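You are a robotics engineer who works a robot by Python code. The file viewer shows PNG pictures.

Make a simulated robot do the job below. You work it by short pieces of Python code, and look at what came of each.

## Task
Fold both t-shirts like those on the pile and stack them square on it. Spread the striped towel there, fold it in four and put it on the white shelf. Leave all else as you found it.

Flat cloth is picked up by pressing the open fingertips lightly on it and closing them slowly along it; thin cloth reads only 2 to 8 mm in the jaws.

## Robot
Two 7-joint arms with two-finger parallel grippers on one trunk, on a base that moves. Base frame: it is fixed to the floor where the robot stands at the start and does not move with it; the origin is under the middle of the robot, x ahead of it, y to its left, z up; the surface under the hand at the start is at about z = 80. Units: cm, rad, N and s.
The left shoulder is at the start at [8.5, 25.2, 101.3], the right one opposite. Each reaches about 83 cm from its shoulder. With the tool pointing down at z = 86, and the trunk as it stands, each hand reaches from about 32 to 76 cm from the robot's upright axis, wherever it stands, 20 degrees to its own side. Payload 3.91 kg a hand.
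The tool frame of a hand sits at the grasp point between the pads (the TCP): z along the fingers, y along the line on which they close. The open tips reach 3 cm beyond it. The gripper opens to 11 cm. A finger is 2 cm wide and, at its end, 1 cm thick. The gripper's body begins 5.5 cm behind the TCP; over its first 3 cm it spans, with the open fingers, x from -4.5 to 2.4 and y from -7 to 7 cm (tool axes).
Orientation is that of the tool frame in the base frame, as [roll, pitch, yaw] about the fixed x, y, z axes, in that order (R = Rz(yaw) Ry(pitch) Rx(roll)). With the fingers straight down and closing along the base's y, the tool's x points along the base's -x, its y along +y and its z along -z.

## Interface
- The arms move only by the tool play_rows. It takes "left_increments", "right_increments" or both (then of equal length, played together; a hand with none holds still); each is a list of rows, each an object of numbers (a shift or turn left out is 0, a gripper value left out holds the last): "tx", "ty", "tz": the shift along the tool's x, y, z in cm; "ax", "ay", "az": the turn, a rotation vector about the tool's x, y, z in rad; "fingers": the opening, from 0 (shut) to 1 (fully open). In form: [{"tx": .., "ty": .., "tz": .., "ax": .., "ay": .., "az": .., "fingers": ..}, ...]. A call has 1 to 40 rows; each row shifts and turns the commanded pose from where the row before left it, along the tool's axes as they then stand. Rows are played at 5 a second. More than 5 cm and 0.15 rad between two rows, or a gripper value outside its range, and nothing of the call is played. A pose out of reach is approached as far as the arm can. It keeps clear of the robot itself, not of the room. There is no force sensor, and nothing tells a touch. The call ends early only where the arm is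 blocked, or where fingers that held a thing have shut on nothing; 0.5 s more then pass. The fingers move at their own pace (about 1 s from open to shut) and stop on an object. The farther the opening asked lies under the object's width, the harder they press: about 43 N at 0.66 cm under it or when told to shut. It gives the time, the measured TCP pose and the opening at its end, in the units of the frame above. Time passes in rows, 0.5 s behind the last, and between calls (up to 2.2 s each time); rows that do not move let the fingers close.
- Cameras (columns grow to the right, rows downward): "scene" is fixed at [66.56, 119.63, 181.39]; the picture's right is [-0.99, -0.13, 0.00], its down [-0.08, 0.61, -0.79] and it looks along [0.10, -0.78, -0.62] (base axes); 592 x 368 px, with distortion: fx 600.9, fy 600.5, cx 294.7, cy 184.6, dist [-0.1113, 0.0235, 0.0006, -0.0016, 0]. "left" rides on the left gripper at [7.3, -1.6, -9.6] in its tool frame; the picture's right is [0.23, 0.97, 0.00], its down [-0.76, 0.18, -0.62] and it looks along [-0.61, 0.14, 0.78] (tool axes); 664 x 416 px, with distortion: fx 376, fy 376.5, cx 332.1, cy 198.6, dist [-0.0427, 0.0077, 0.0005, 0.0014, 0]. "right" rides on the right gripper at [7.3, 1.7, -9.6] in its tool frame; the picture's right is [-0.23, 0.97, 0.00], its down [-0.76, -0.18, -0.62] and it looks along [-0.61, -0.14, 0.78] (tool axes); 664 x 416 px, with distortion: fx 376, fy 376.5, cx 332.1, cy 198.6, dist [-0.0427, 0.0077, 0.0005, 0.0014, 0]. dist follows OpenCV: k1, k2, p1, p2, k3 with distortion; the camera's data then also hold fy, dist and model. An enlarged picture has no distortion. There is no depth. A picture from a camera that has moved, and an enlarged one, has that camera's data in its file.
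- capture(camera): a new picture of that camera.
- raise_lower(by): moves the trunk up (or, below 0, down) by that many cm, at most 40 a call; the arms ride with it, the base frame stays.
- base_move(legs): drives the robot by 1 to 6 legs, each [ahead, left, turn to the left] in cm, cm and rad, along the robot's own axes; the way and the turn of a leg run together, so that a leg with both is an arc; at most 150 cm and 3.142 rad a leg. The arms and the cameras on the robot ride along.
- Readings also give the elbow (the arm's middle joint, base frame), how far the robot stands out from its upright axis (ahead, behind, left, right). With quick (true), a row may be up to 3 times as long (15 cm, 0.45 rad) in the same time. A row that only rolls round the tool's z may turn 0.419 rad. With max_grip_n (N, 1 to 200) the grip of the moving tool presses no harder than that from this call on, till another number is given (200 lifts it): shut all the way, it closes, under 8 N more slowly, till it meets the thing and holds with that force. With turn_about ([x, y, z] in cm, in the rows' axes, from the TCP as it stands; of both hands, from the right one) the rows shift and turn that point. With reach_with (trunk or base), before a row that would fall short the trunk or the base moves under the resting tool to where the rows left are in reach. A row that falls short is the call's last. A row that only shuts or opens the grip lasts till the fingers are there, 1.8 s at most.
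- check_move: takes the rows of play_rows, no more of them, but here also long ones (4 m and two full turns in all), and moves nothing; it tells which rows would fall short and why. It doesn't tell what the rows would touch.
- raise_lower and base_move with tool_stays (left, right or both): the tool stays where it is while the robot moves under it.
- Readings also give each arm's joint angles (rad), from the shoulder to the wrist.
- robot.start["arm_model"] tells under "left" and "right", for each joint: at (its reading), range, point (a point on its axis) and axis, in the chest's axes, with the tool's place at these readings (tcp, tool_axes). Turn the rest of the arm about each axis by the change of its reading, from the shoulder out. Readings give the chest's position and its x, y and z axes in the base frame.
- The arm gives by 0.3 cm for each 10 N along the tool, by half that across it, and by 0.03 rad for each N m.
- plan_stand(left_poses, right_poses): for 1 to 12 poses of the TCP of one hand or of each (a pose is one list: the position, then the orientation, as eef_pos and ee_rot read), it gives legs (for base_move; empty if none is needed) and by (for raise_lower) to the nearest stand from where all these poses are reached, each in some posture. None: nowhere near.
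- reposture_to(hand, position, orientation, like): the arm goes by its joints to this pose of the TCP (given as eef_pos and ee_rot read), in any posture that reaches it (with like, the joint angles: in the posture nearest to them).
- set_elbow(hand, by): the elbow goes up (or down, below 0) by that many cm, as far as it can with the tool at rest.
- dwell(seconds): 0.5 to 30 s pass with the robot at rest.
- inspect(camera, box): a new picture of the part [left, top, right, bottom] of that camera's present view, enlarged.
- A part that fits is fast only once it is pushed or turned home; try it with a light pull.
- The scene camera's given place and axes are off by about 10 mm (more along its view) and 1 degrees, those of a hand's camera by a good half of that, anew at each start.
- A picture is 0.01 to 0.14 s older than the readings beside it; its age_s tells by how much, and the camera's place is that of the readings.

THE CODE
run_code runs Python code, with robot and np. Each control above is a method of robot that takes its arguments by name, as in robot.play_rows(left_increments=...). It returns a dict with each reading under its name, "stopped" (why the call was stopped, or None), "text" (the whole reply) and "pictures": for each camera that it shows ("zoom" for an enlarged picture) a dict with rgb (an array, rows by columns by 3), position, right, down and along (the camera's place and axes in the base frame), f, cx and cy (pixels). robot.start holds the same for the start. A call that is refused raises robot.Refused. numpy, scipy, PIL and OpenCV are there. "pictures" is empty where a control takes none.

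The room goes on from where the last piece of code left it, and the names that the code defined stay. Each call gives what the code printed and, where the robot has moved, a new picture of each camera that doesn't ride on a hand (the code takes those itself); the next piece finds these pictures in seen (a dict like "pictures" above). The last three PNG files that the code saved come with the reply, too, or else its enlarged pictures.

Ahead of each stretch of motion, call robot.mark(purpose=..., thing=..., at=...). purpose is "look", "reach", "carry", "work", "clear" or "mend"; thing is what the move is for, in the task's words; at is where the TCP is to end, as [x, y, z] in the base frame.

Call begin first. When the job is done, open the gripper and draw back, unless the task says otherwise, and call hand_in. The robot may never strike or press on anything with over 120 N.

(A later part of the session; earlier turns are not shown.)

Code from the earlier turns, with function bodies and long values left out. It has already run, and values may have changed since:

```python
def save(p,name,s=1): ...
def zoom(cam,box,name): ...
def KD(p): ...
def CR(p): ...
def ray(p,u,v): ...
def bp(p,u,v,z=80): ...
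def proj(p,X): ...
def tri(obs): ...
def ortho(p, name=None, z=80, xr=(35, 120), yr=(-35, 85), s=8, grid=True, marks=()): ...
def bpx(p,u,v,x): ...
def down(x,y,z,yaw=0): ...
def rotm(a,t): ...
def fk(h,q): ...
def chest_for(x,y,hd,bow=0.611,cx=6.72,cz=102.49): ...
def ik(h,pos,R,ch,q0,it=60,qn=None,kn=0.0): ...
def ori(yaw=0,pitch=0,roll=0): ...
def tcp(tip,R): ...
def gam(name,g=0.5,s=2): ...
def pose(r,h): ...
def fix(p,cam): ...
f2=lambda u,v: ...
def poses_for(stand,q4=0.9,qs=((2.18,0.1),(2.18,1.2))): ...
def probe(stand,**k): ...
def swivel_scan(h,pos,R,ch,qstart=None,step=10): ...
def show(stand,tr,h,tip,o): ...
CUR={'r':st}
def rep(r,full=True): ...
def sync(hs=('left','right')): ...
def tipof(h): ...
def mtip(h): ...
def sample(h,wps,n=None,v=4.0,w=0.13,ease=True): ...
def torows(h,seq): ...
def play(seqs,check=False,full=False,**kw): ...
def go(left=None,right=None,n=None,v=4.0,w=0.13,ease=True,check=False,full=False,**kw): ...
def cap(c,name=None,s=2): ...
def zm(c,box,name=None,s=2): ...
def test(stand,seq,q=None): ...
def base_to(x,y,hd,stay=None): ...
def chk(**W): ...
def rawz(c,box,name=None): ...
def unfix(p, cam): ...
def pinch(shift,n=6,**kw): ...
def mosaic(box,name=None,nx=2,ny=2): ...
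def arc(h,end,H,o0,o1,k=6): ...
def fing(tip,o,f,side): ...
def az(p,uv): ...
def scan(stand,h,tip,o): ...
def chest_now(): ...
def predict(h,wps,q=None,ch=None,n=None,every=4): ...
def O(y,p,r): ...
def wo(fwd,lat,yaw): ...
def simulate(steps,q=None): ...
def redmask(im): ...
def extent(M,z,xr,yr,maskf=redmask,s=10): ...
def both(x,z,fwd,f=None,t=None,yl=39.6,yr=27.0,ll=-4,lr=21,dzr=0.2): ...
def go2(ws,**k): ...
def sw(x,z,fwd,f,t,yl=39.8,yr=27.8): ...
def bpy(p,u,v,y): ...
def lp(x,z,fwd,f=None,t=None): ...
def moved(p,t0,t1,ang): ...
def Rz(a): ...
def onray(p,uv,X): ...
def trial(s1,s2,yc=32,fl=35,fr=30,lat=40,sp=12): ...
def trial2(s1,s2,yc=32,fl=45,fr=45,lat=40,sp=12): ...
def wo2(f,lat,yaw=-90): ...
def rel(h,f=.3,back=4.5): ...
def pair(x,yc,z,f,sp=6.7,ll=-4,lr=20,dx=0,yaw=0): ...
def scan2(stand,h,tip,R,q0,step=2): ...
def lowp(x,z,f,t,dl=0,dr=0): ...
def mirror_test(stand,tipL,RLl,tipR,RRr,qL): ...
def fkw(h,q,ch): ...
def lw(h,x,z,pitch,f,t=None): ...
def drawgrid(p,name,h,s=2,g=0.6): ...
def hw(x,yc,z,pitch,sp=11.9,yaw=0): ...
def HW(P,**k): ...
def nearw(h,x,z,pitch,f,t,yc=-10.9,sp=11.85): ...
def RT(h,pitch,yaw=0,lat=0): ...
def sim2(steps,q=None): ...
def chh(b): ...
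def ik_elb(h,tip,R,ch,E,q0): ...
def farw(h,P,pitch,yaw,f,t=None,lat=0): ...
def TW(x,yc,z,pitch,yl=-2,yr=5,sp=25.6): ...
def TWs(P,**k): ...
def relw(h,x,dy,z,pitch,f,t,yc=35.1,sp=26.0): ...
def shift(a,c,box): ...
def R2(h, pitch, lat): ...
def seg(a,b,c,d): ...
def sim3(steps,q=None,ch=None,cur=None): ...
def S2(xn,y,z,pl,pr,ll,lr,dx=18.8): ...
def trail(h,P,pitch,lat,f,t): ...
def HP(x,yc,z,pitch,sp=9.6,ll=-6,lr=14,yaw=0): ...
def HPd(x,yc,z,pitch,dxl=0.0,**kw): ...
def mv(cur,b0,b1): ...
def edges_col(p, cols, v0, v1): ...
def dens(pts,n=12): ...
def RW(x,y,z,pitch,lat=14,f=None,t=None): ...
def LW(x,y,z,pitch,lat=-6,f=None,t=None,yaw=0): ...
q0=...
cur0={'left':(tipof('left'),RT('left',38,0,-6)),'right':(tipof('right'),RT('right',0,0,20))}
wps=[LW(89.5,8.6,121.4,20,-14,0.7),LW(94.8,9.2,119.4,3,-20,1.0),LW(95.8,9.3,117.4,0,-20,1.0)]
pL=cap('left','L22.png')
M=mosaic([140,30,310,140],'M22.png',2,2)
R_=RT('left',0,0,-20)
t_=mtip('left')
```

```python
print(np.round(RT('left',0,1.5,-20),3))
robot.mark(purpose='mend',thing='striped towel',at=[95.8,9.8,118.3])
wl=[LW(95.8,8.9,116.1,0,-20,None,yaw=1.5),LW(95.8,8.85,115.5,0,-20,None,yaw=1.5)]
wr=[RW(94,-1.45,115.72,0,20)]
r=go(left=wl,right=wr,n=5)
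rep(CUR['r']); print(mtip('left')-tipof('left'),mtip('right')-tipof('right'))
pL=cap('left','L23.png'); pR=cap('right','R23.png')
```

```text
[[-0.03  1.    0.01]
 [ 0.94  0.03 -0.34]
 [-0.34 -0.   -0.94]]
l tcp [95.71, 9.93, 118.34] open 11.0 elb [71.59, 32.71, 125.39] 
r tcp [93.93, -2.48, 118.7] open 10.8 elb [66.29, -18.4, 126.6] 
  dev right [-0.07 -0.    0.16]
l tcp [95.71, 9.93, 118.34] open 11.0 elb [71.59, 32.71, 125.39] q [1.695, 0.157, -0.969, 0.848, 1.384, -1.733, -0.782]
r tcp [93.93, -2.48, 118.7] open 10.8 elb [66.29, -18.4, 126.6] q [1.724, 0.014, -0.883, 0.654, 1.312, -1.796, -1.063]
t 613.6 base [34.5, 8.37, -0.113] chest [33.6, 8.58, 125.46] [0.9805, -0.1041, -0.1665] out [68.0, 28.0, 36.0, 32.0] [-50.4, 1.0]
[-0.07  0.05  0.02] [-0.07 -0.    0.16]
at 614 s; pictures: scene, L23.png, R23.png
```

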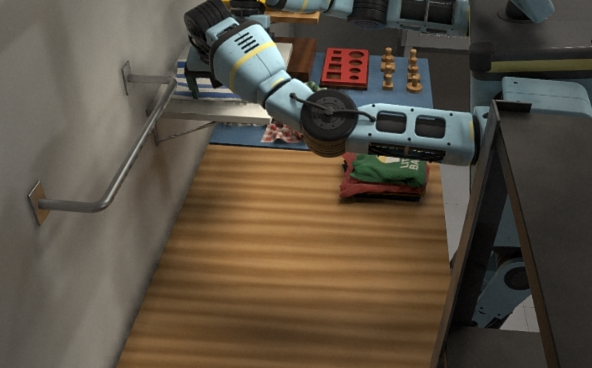

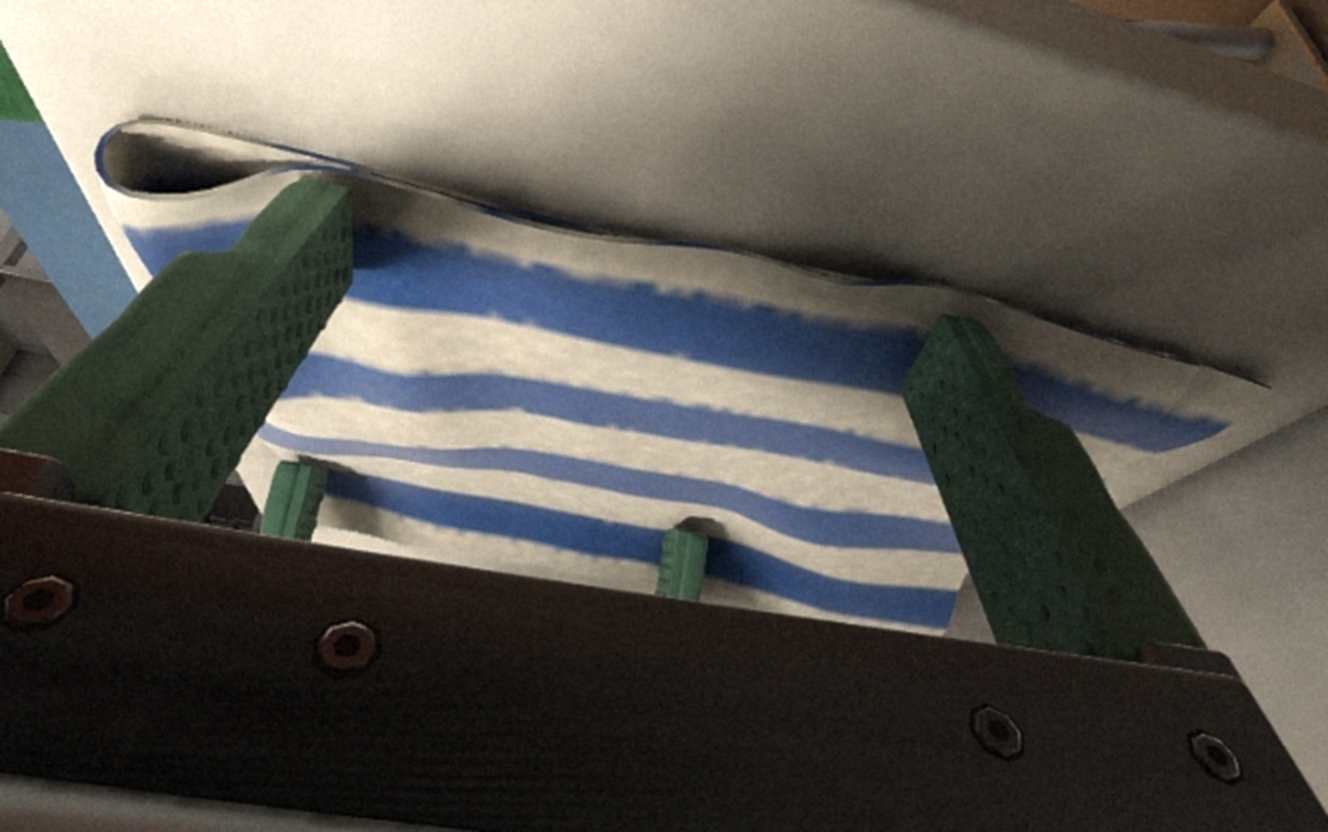

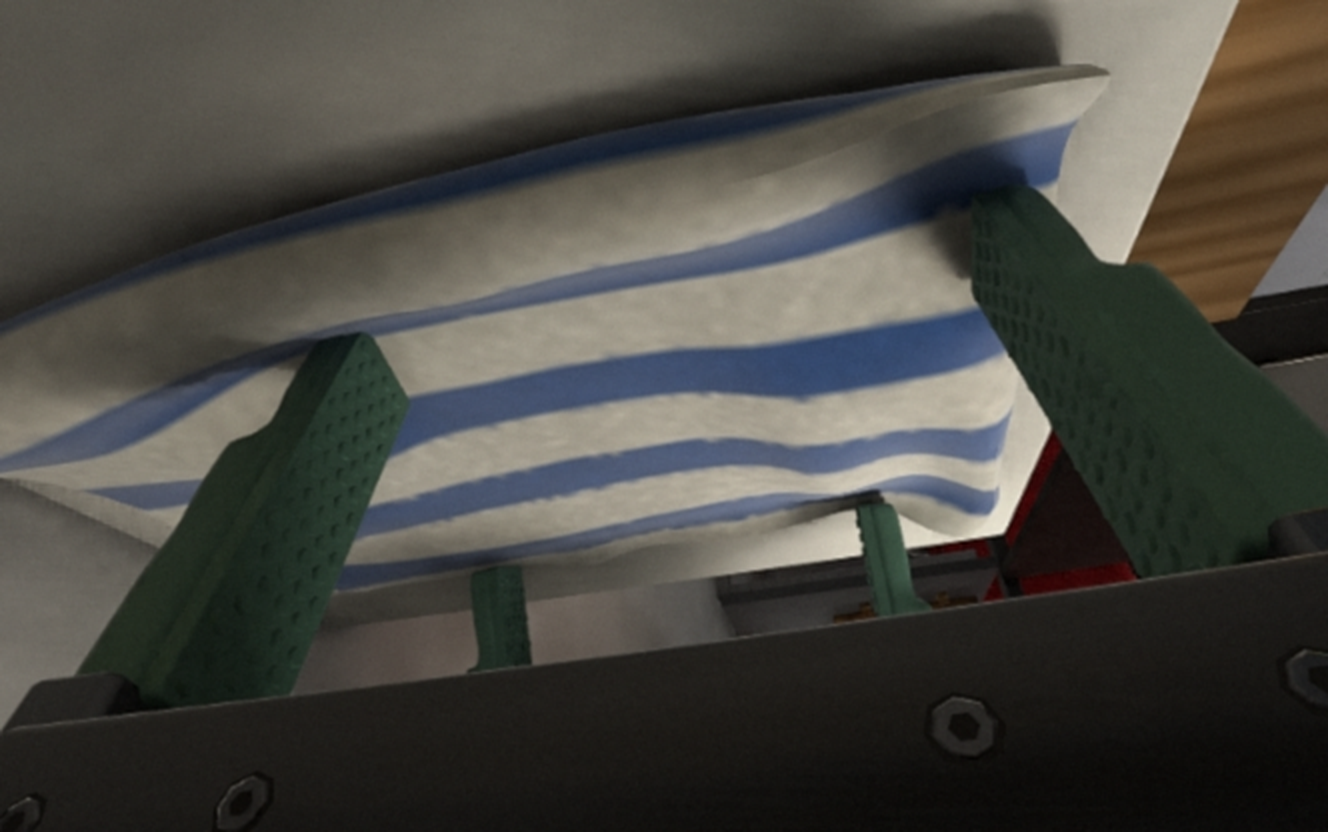

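```python
robot.mark(purpose='mend',thing='striped towel',at=[95.8,7.8,118.1])
wl=[LW(95.8,8.78,115.27,0,-20,None,2,yaw=1),LW(95.8,8.5,115.24,0,-20,None,3.5,yaw=1),LW(95.8,6.75,115.24,0,-20,None,9,yaw=1)]
r=go(left=wl,n=9,ease=False)
rep(CUR['r']); print(mtip('left')-tipof('left'),mtip('right')-tipof('right'))
pL=cap('left','L24.png'); pR=cap('right','R24.png')
M=mosaic([140,30,310,140],'M24.png',2,2)
```

```text
l tcp [95.7, 7.84, 118.31] open 11.0 elb [71.5, 30.69, 125.9] 
r tcp [93.94, -2.48, 118.7] open 10.8 elb [66.28, -18.3, 126.6] 
  dev left [-0.08  0.06  0.25]
l tcp [95.7, 7.84, 118.31] open 11.0 elb [71.5, 30.69, 125.9] q [1.71, 0.098, -0.974, 0.778, 1.372, -1.717, -0.798]
r tcp [93.94, -2.48, 118.7] open 10.8 elb [66.28, -18.3, 126.6] q [1.726, 0.01, -0.885, 0.646, 1.312, -1.796, -1.066]
t 615.8 base [34.5, 8.37, -0.113] chest [33.58, 8.56, 125.46] [0.9806, -0.1041, -0.1663] out [68.0, 28.0, 34.0, 32.0] [-50.4, 1.0]
[-0.09  0.06  0.25] [-0.06 -0.    0.16]
at 616 s; pictures: scene, L24.png, R24.png, M24.png
```

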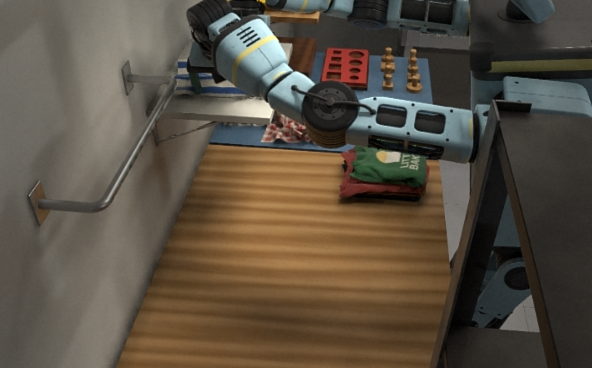

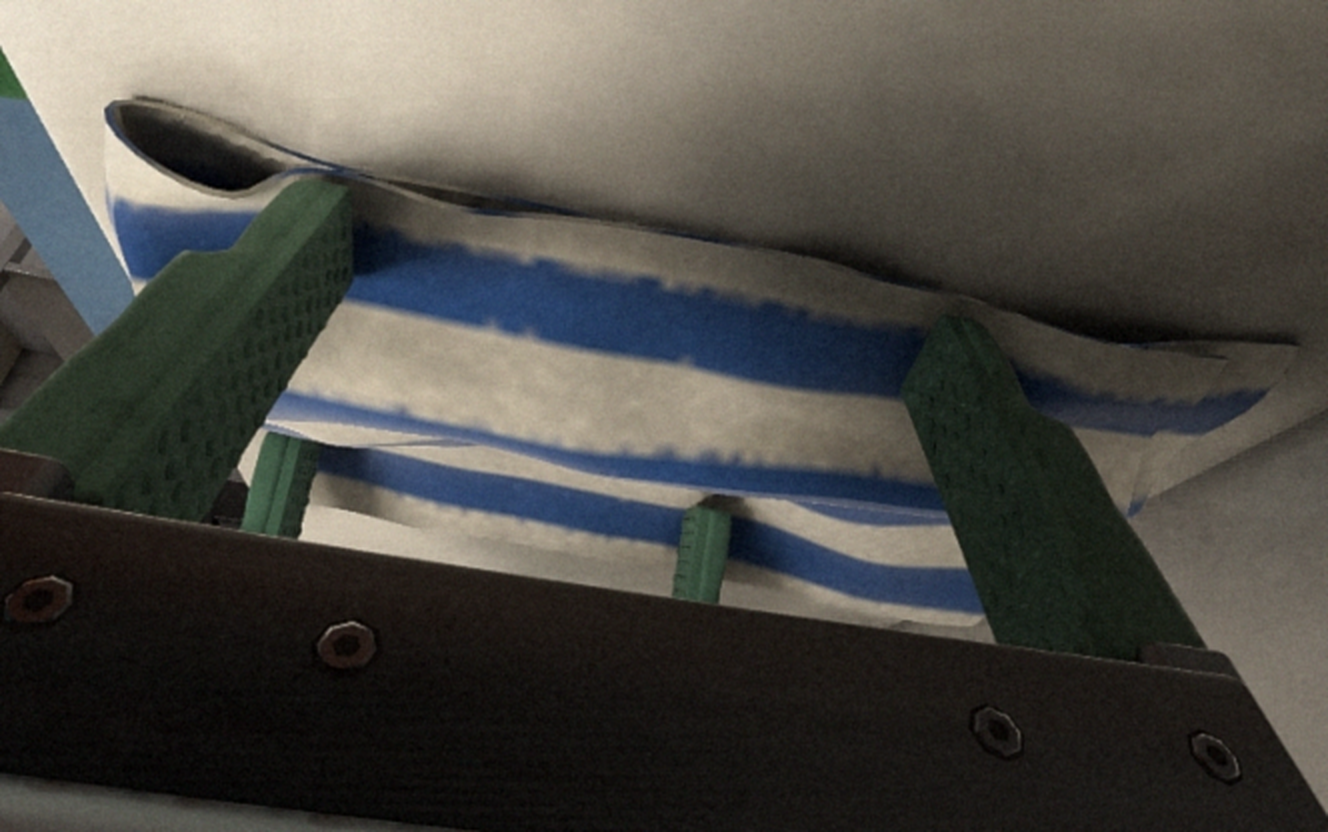

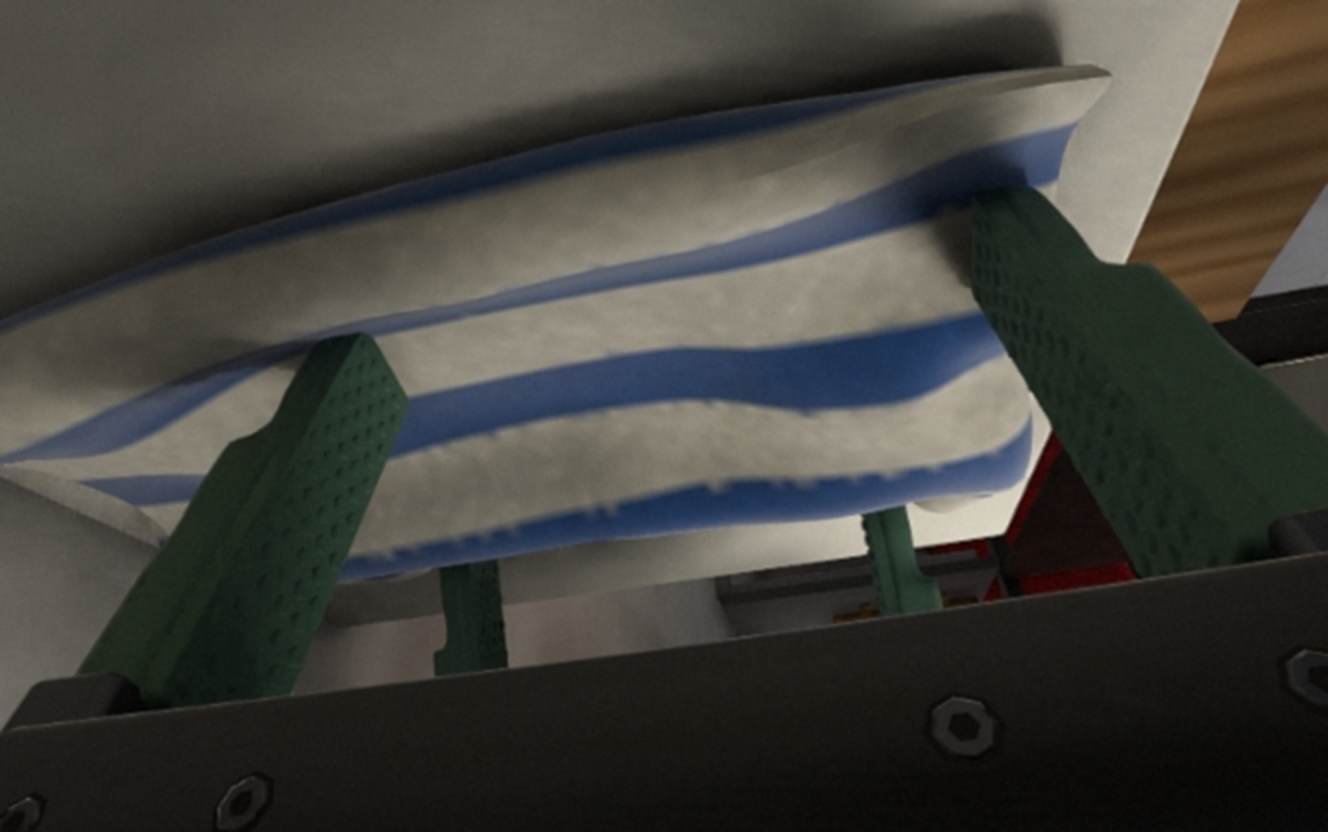

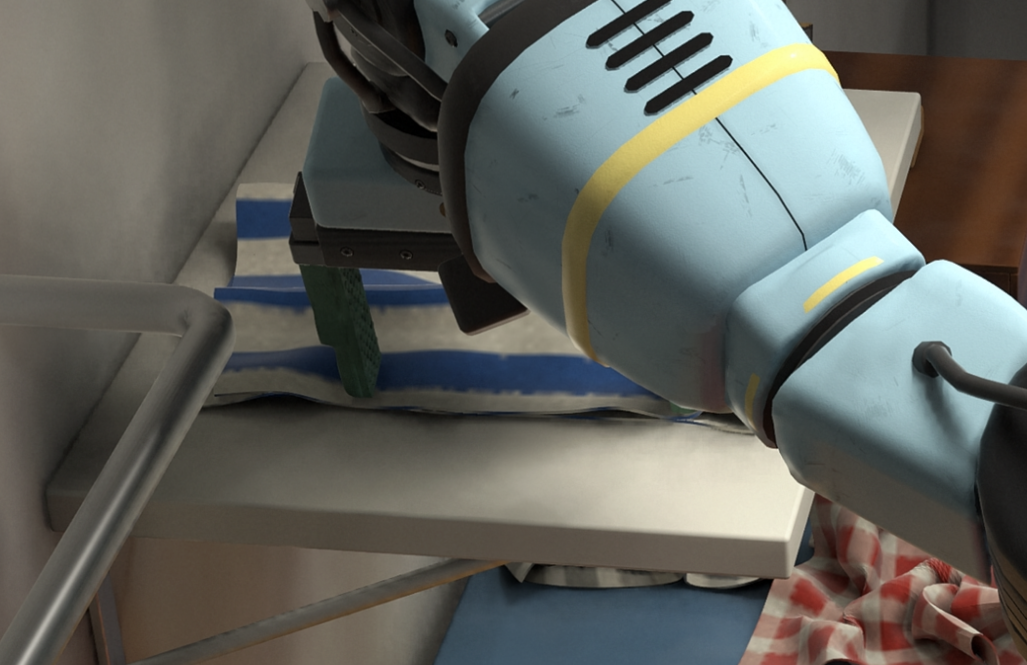

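```python
z2=zm('left',[480,140,660,270],'zL.png',2); gam('zL.png',0.55,1)
z1=zm('left',[40,30,300,190],'zL2.png',2); gam('zL2.png',0.6,1)
z3=zm('scene',[165,70,215,105],'zS.png',2); gam('zS.png',0.6,1)
```

```text
at 616 s; pictures: zL.png, zL2.png, zS.png
```

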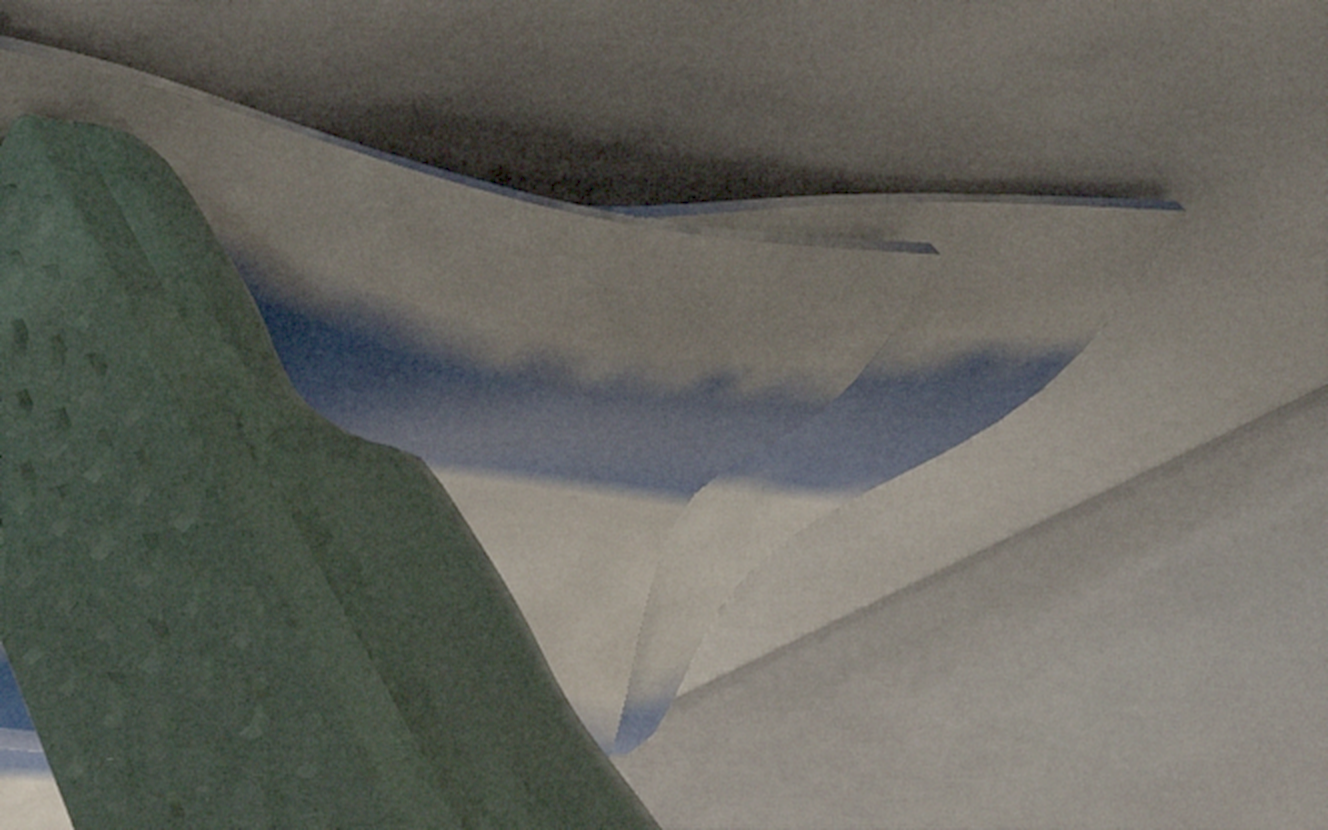

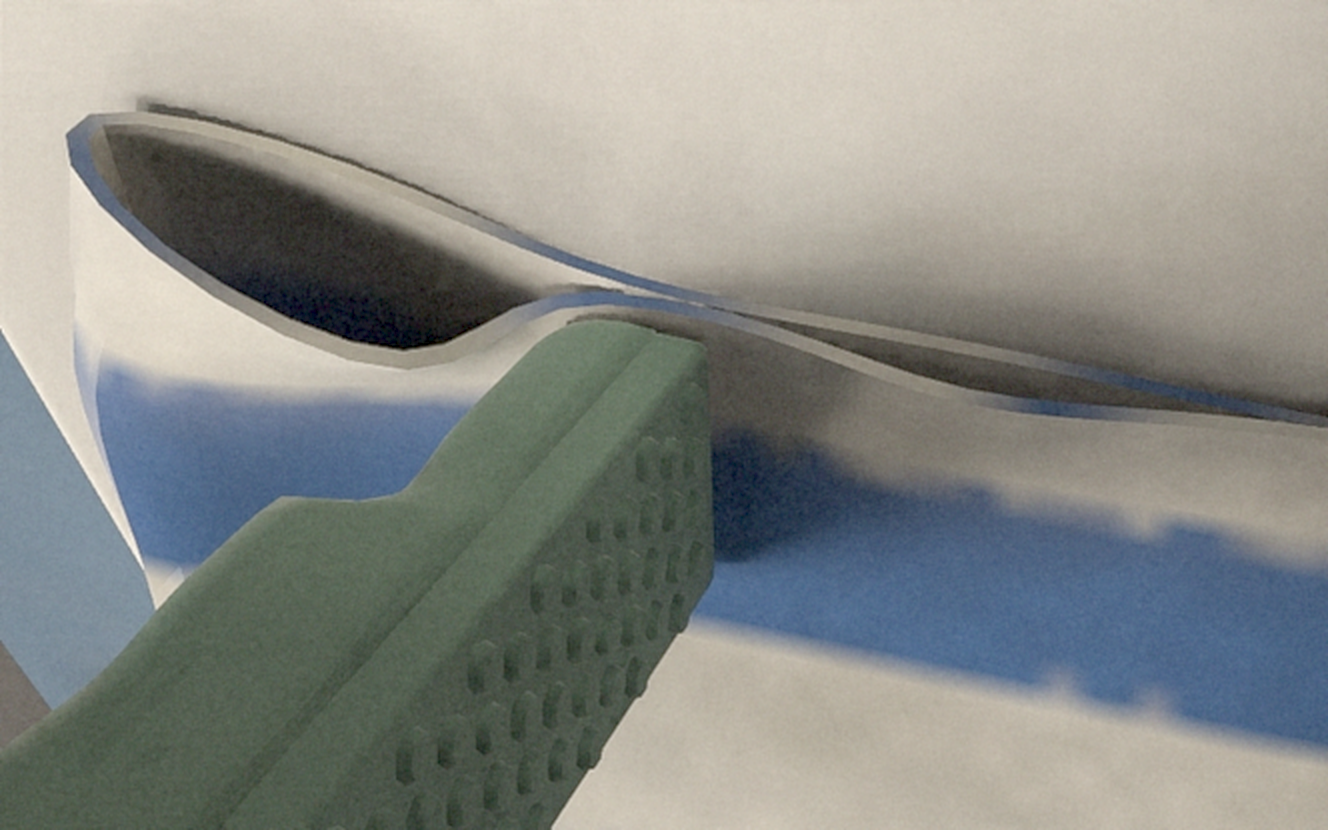

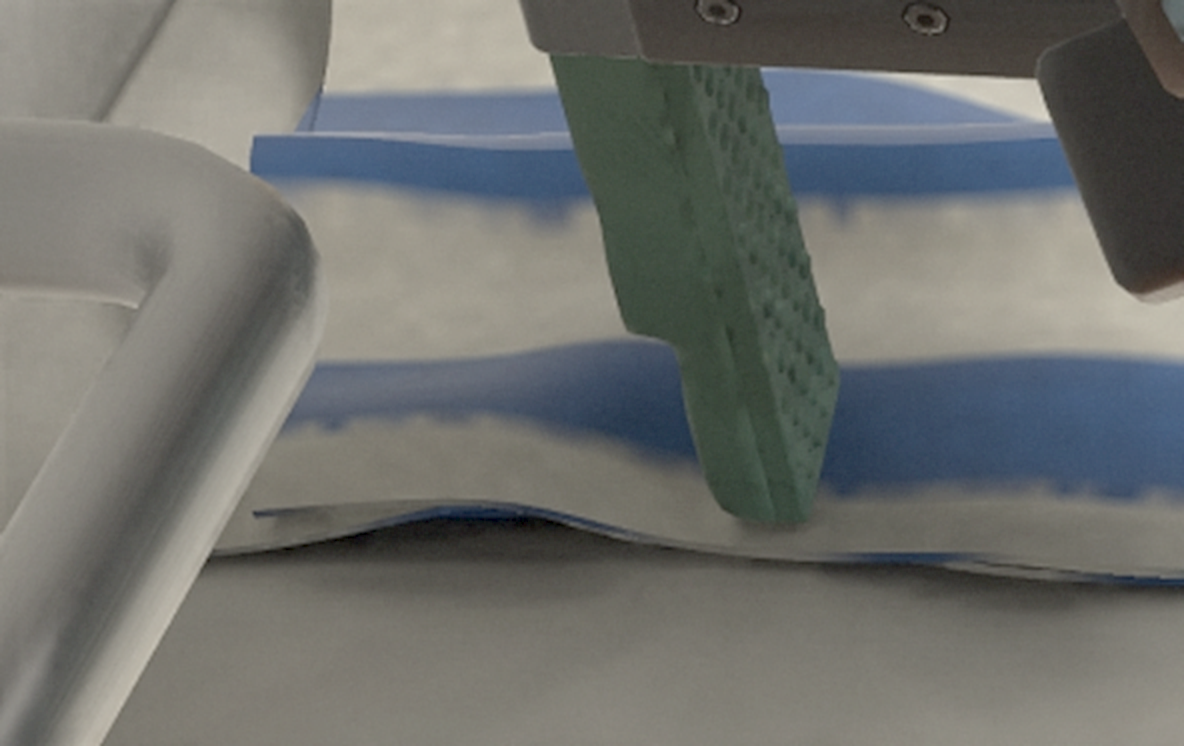

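```python
robot.mark(purpose='mend',thing='striped towel',at=[95.8,6.8,118.1])
wl=[LW(95.8,6.72,115.13,0,-10,None,yaw=1),LW(95.8,6.7,115.06,0,-1,None,yaw=1)]
r=go(left=wl,n=6)
rep(CUR['r']); print(mtip('left')-tipof('left'),mtip('right')-tipof('right'))
pL=cap('left','L25.png'); pR=cap('right','R25.png')
```

```text
l tcp [95.71, 6.79, 118.26] open 11.0 elb [67.7, 19.1, 131.69] 
r tcp [93.94, -2.48, 118.74] open 10.8 elb [66.28, -18.3, 126.6] 
  dev left [-0.09  0.04  0.2 ]
l tcp [95.71, 6.79, 118.26] open 11.0 elb [67.7, 19.1, 131.69] q [1.911, -0.258, -1.107, 0.136, 1.19, -1.775, -1.054]
r tcp [93.94, -2.48, 118.74] open 10.8 elb [66.28, -18.3, 126.6] q [1.728, 0.012, -0.883, 0.653, 1.312, -1.798, -1.063]
t 617.9 base [34.5, 8.37, -0.113] chest [33.63, 8.55, 125.41] [0.9801, -0.1041, -0.1688] out [68.0, 28.0, 32.0, 32.0] [-50.4, 1.0]
[-0.07  0.03  0.2 ] [-0.06 -0.    0.2 ]
at 618 s; pictures: scene, L25.png, R25.png
```

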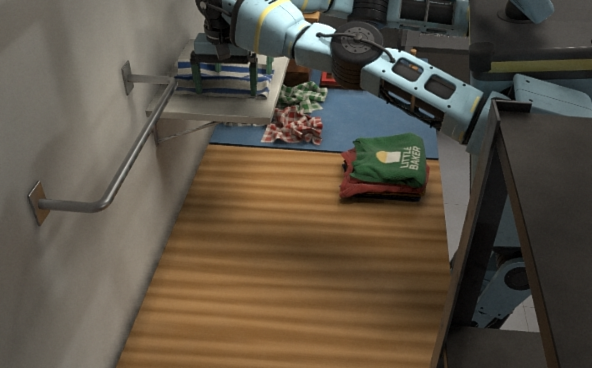

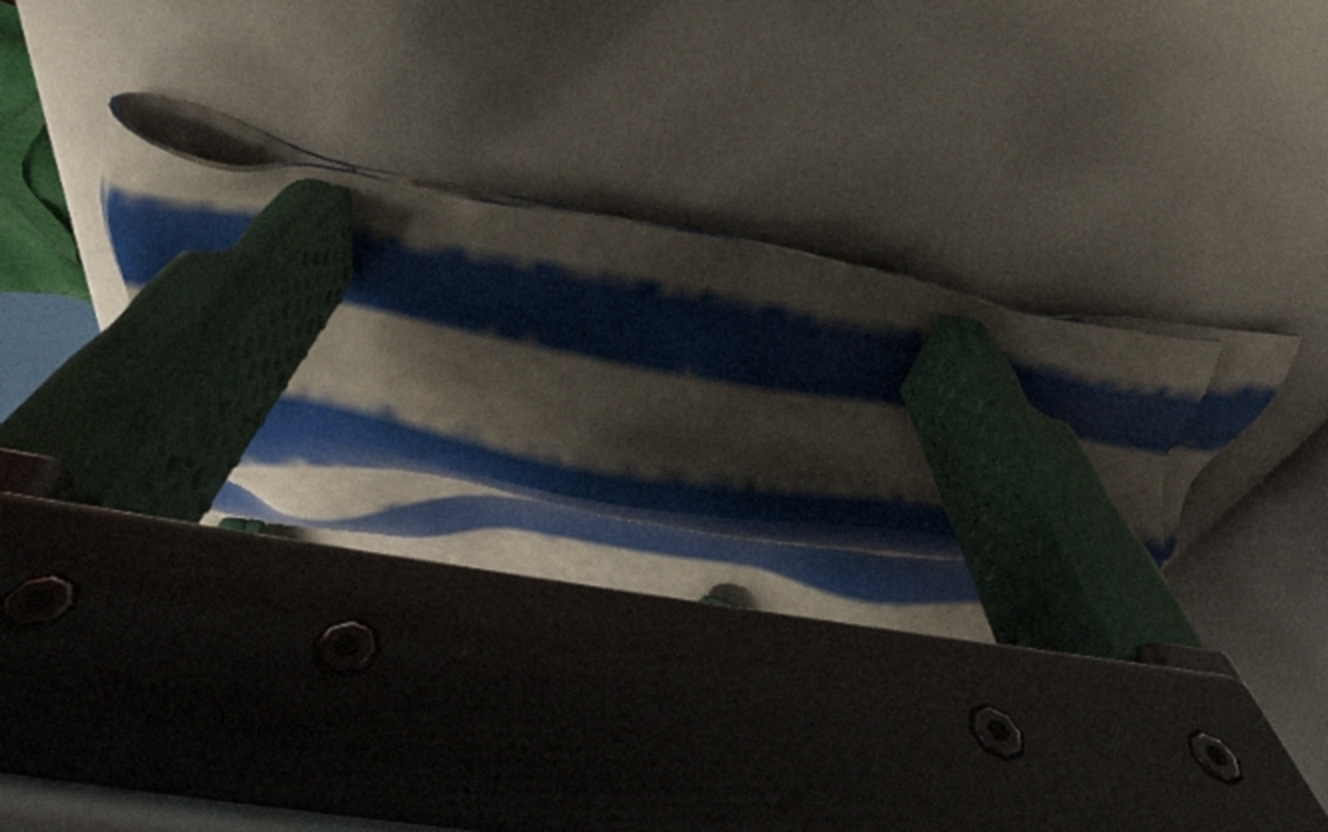

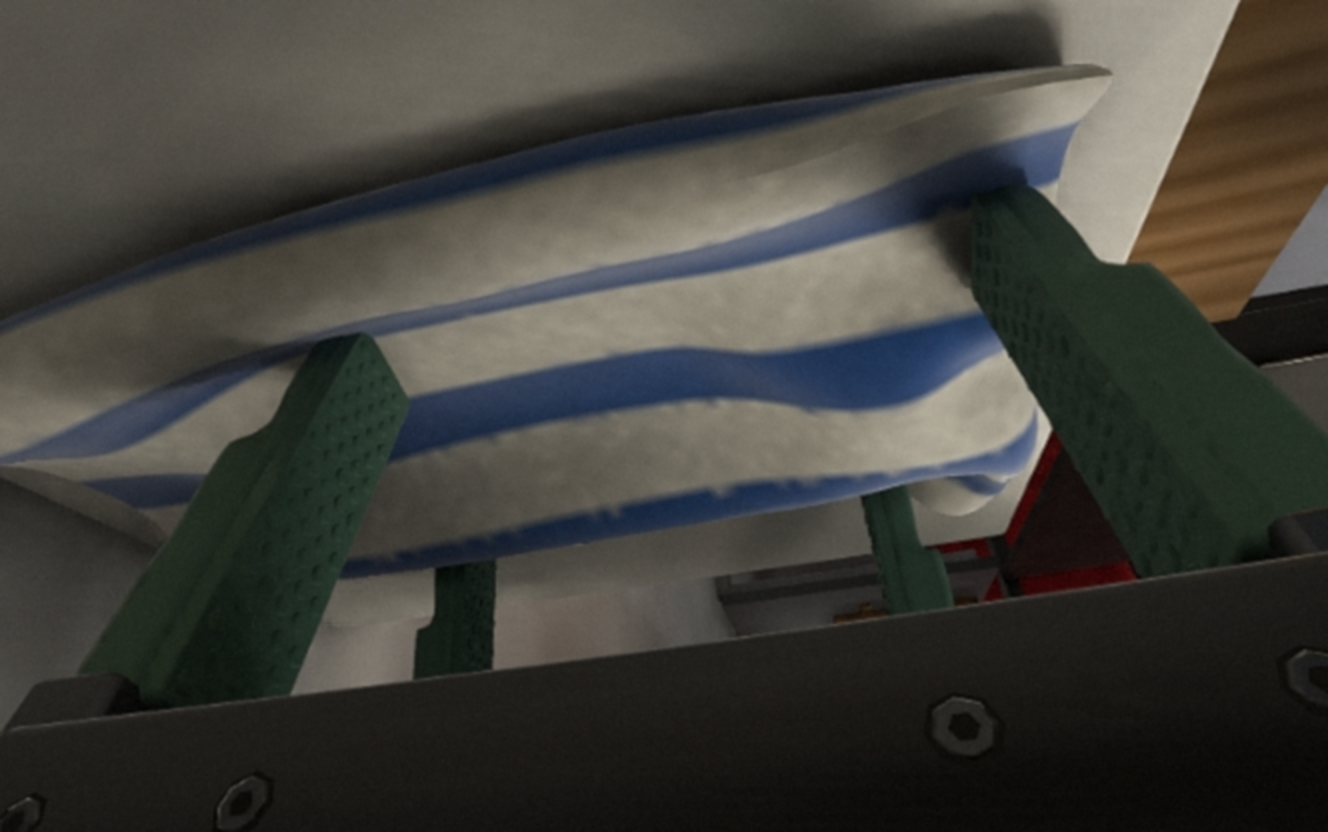

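```python
robot.mark(purpose='mend',thing='striped towel',at=[94,-4.7,118.8])
wr=[RW(94,-1.6,116.0,0,20,None,2),RW(94,-3.7,115.98,0,20,None,9)]
r=go(right=wr,n=9,ease=False)
rep(CUR['r']); print(mtip('left')-tipof('left'),mtip('right')-tipof('right'))
pL=cap('left','L26.png'); pR=cap('right','R26.png')
M=mosaic([140,30,310,140],'M26.png',2,2)
```

```text
l tcp [95.71, 6.77, 118.24] open 11.0 elb [67.7, 19.1, 131.69] 
r tcp [93.89, -4.76, 118.8] open 10.8 elb [66.2, -20.01, 126.21] 
l tcp [95.71, 6.77, 118.24] open 11.0 elb [67.7, 19.1, 131.69] q [1.911, -0.26, -1.108, 0.133, 1.192, -1.773, -1.056]
r tcp [93.89, -4.76, 118.8] open 10.8 elb [66.2, -20.01, 126.21] q [1.716, 0.061, -0.873, 0.689, 1.314, -1.819, -1.077]
t 620.2 base [34.5, 8.37, -0.113] chest [33.63, 8.55, 125.42] [0.9802, -0.104, -0.1685] out [68.0, 28.0, 32.0, 33.0] [-50.4, 1.0]
[-0.08  0.01  0.18] [-0.1  -0.03  0.  ]
at 620 s; pictures: scene, L26.png, R26.png, M26.png
```

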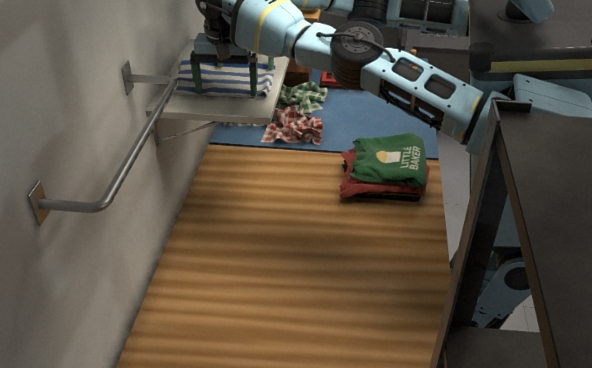

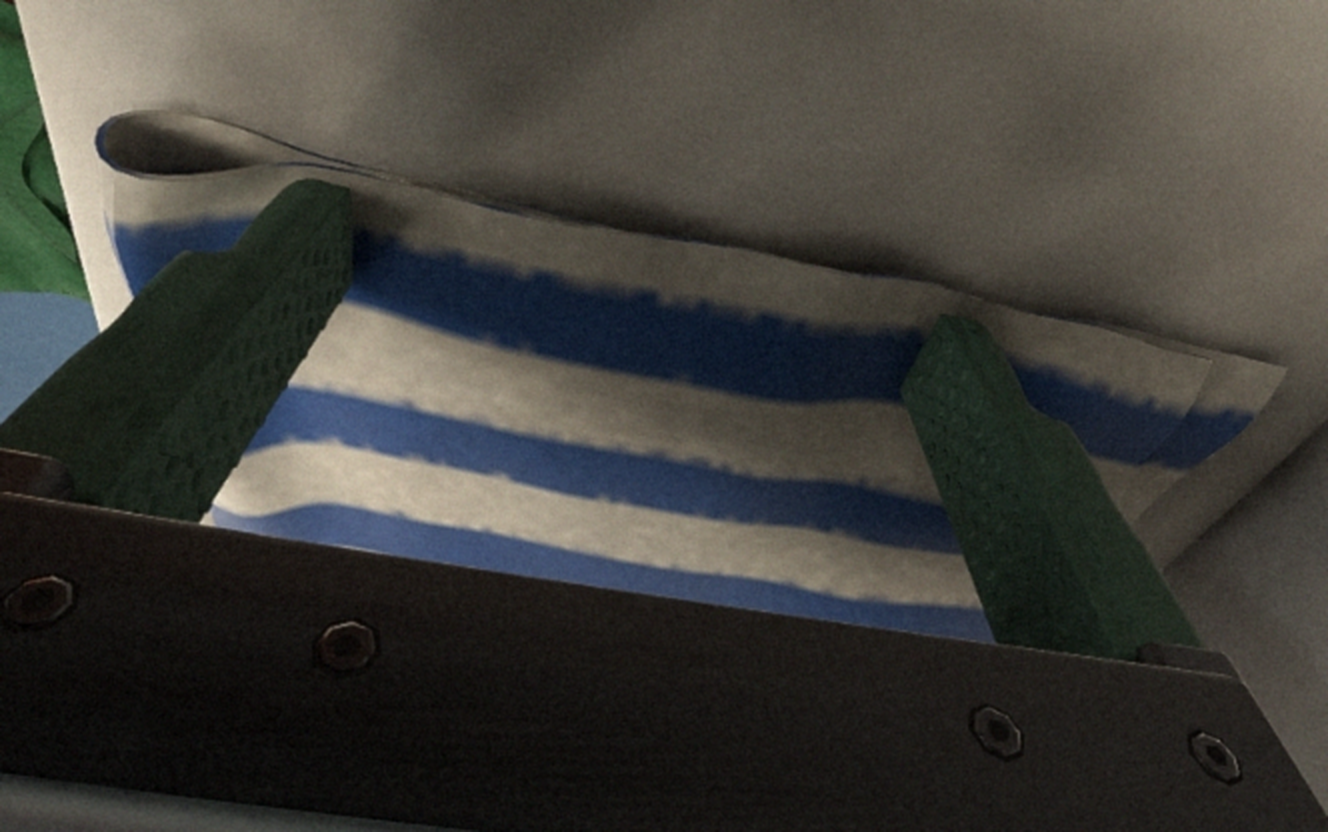

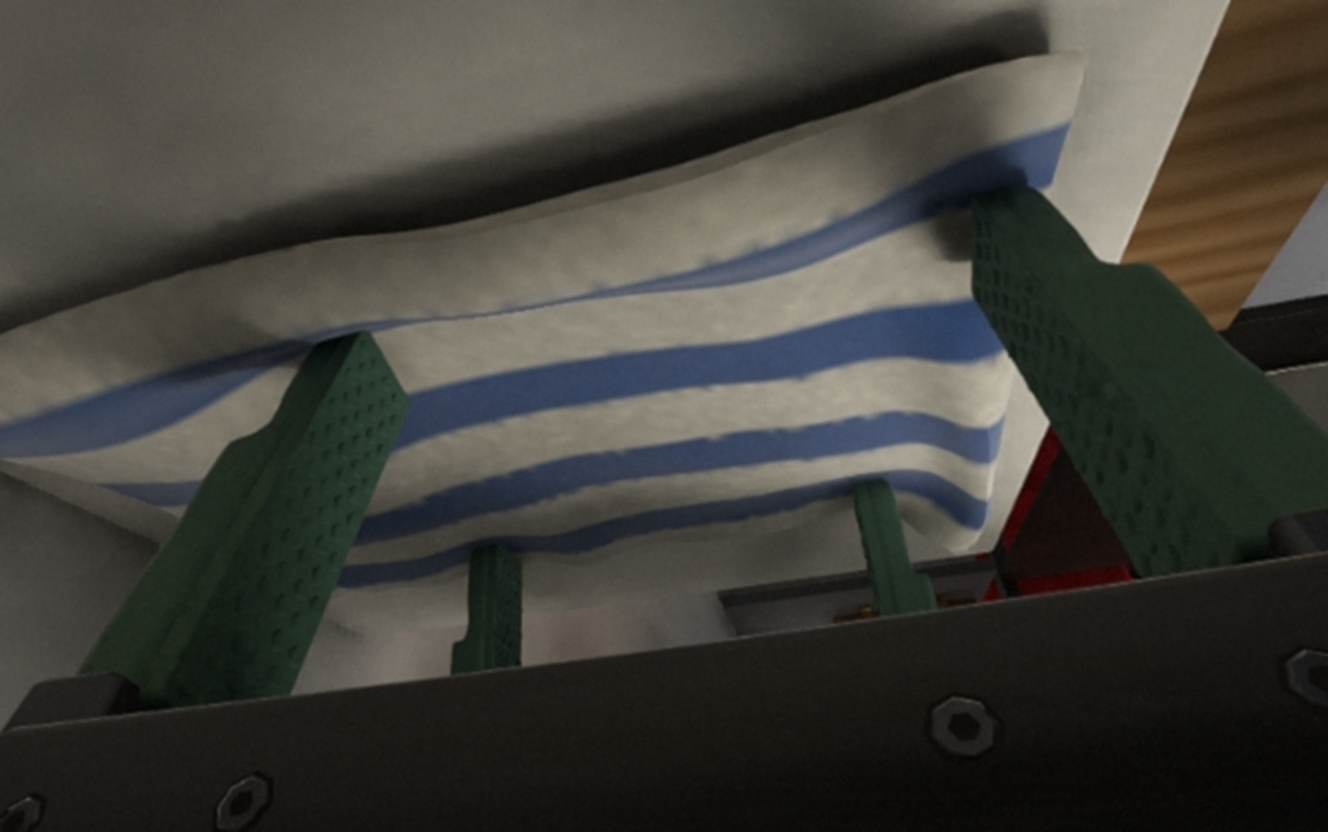

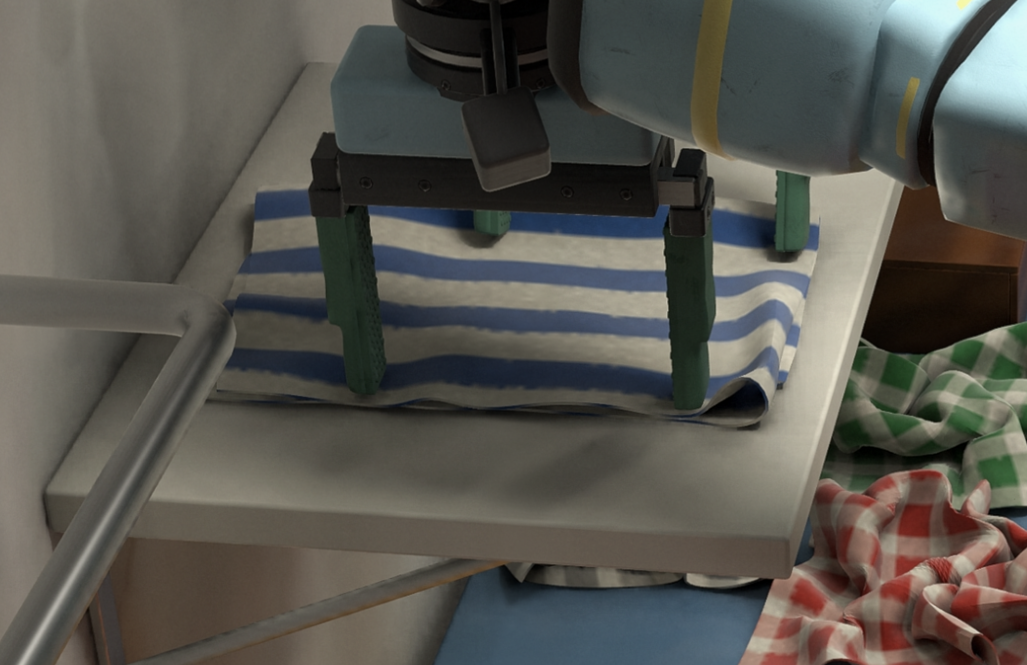

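```python
z3=zm('scene',[252,72,284,102],'zS.png',2)
print(z3['rgb'].shape)
print('bottom',np.round(bp(M,782,388,115.3),1),'top',np.round(bp(M,752,427,115.2),1))
z4=zm('scene',[165,60,205,100],'zS2.png',2); gam('zS2.png',0.7,1)
```

```text
(373, 592, 3)
bottom [ 86.6   6.3 115.3] top [ 87.3   9.1 115.2]
at 620 s; pictures: zS.png, zS2.png
```

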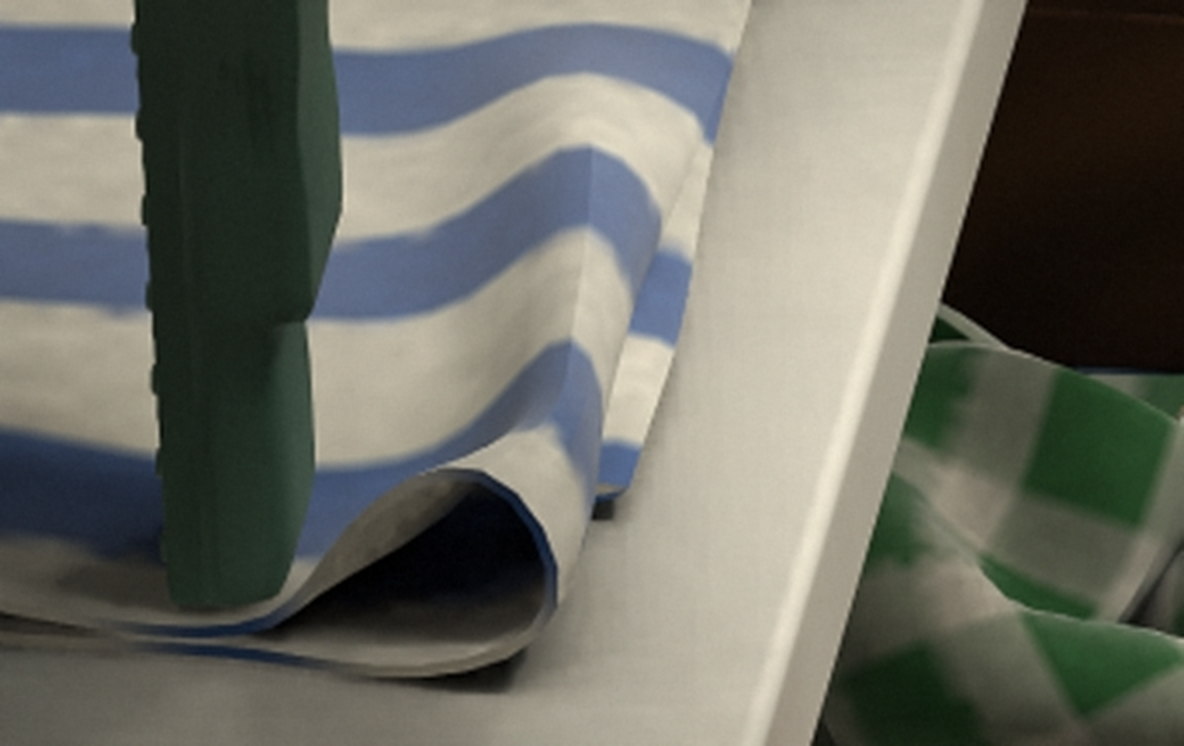

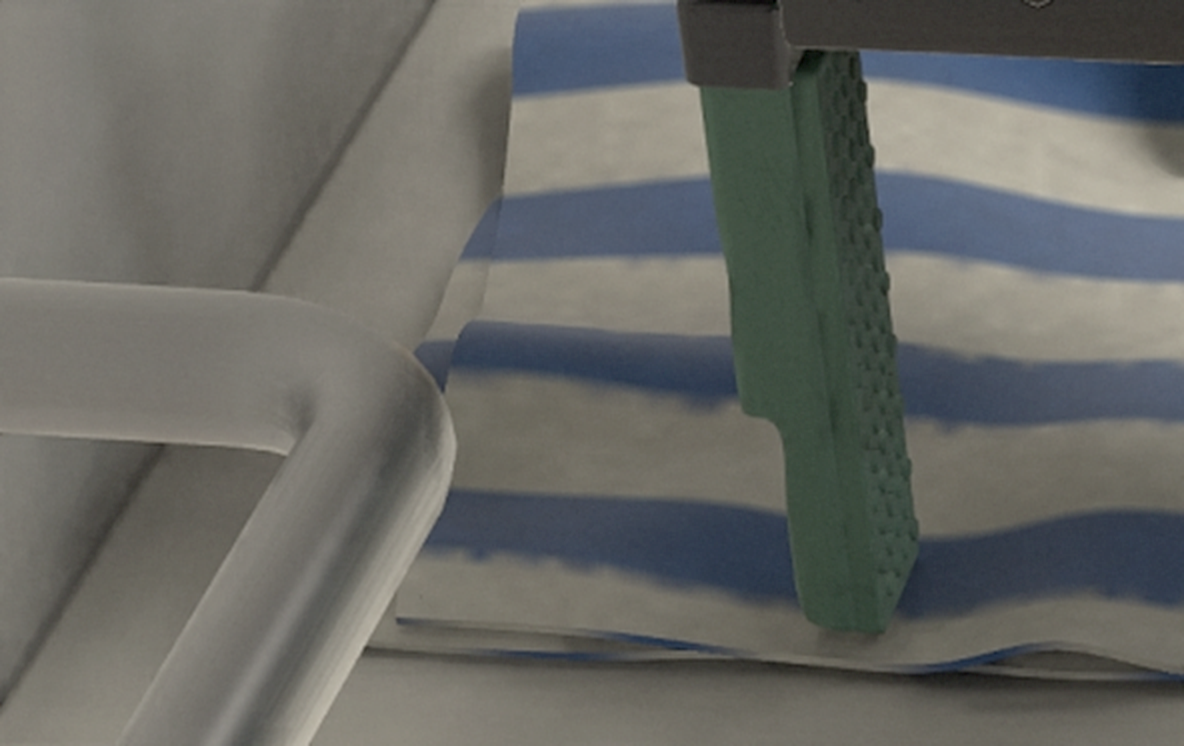

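```python
for z in (115.2,115.4,115.6):
    print(z,'bottom corner',np.round(bp(z3,*f2(625,490),z),2),'L3 edge',np.round(bp(z3,*f2(400,672),z-0.2),2),np.round(bp(z3,*f2(200,650),z-0.2),2))
print('shadow end',np.round(bp(z3,*f2(603,518),115.0),2),np.round(bp(z3,*f2(490,692),115.0),2))
zr=zm('right',[0,0,600,300],'zR.png',2); gam('zR.png',0.6,1)
```

```text
115.2 bottom corner [ 86.64   5.73 115.2 ] L3 edge [ 88.15   8.77 115.  ] [ 89.95   8.63 115.  ]
115.4 bottom corner [ 86.58   6.07 115.4 ] L3 edge [ 88.08   9.11 115.2 ] [ 89.88   8.96 115.2 ]
115.6 bottom corner [ 86.52   6.42 115.6 ] L3 edge [ 88.02   9.44 115.4 ] [ 89.81   9.3  115.4 ]
shadow end [ 86.82   5.89 115.  ] [ 87.31   9.01 115.  ]
at 620 s; pictures: zR.png
```

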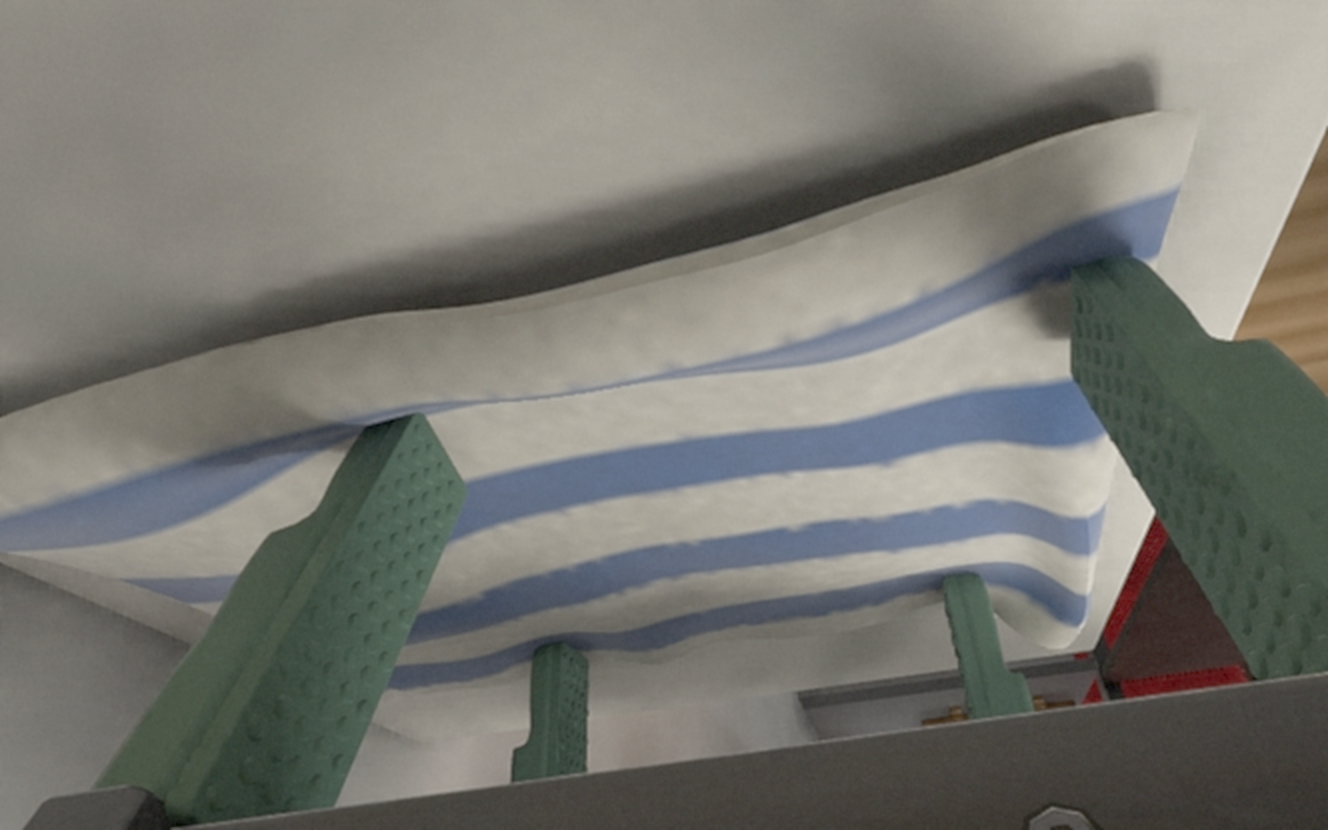

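```python
robot.mark(purpose='clear',thing='striped towel',at=[88,2,126])
wl=[LW(95.7,6.75,116.6,0.5,-6,None,yaw=1),LW(95.2,7.2,119.6,4,-12,None),LW(92.5,9.5,123,14,-14,None)]
wr=[RW(94,-3.6,117.3,0,20),RW(93.6,-3.8,120,4,20),RW(91.5,-6,123,14,20)]
r=go(left=wl,right=wr,n=8)
rep(CUR['r'])
pL=cap('left','L27.png'); pR=cap('right','R27.png')
M=mosaic([140,30,310,140],'M27.png',2,2)
```

```text
l tcp [91.79, 10.25, 125.89] open 11.0 elb [71.4, 36.21, 128.11] 
r tcp [90.74, -7.07, 125.72] open 10.8 elb [64.79, -26.6, 125.3] 
l tcp [91.79, 10.25, 125.89] open 11.0 elb [71.4, 36.21, 128.11] q [1.78, 0.264, -1.007, 1.237, 1.321, -1.787, -0.585]
r tcp [90.74, -7.07, 125.72] open 10.8 elb [64.79, -26.6, 125.3] q [1.682, 0.262, -0.806, 1.183, 1.307, -1.822, -0.897]
t 622.4 base [34.5, 8.37, -0.113] chest [33.66, 8.57, 125.46] [0.9802, -0.1041, -0.1684] out [65.0, 28.0, 40.0, 40.0] [-50.4, 1.0]
at 622 s; pictures: scene, L27.png, R27.png, M27.png
```

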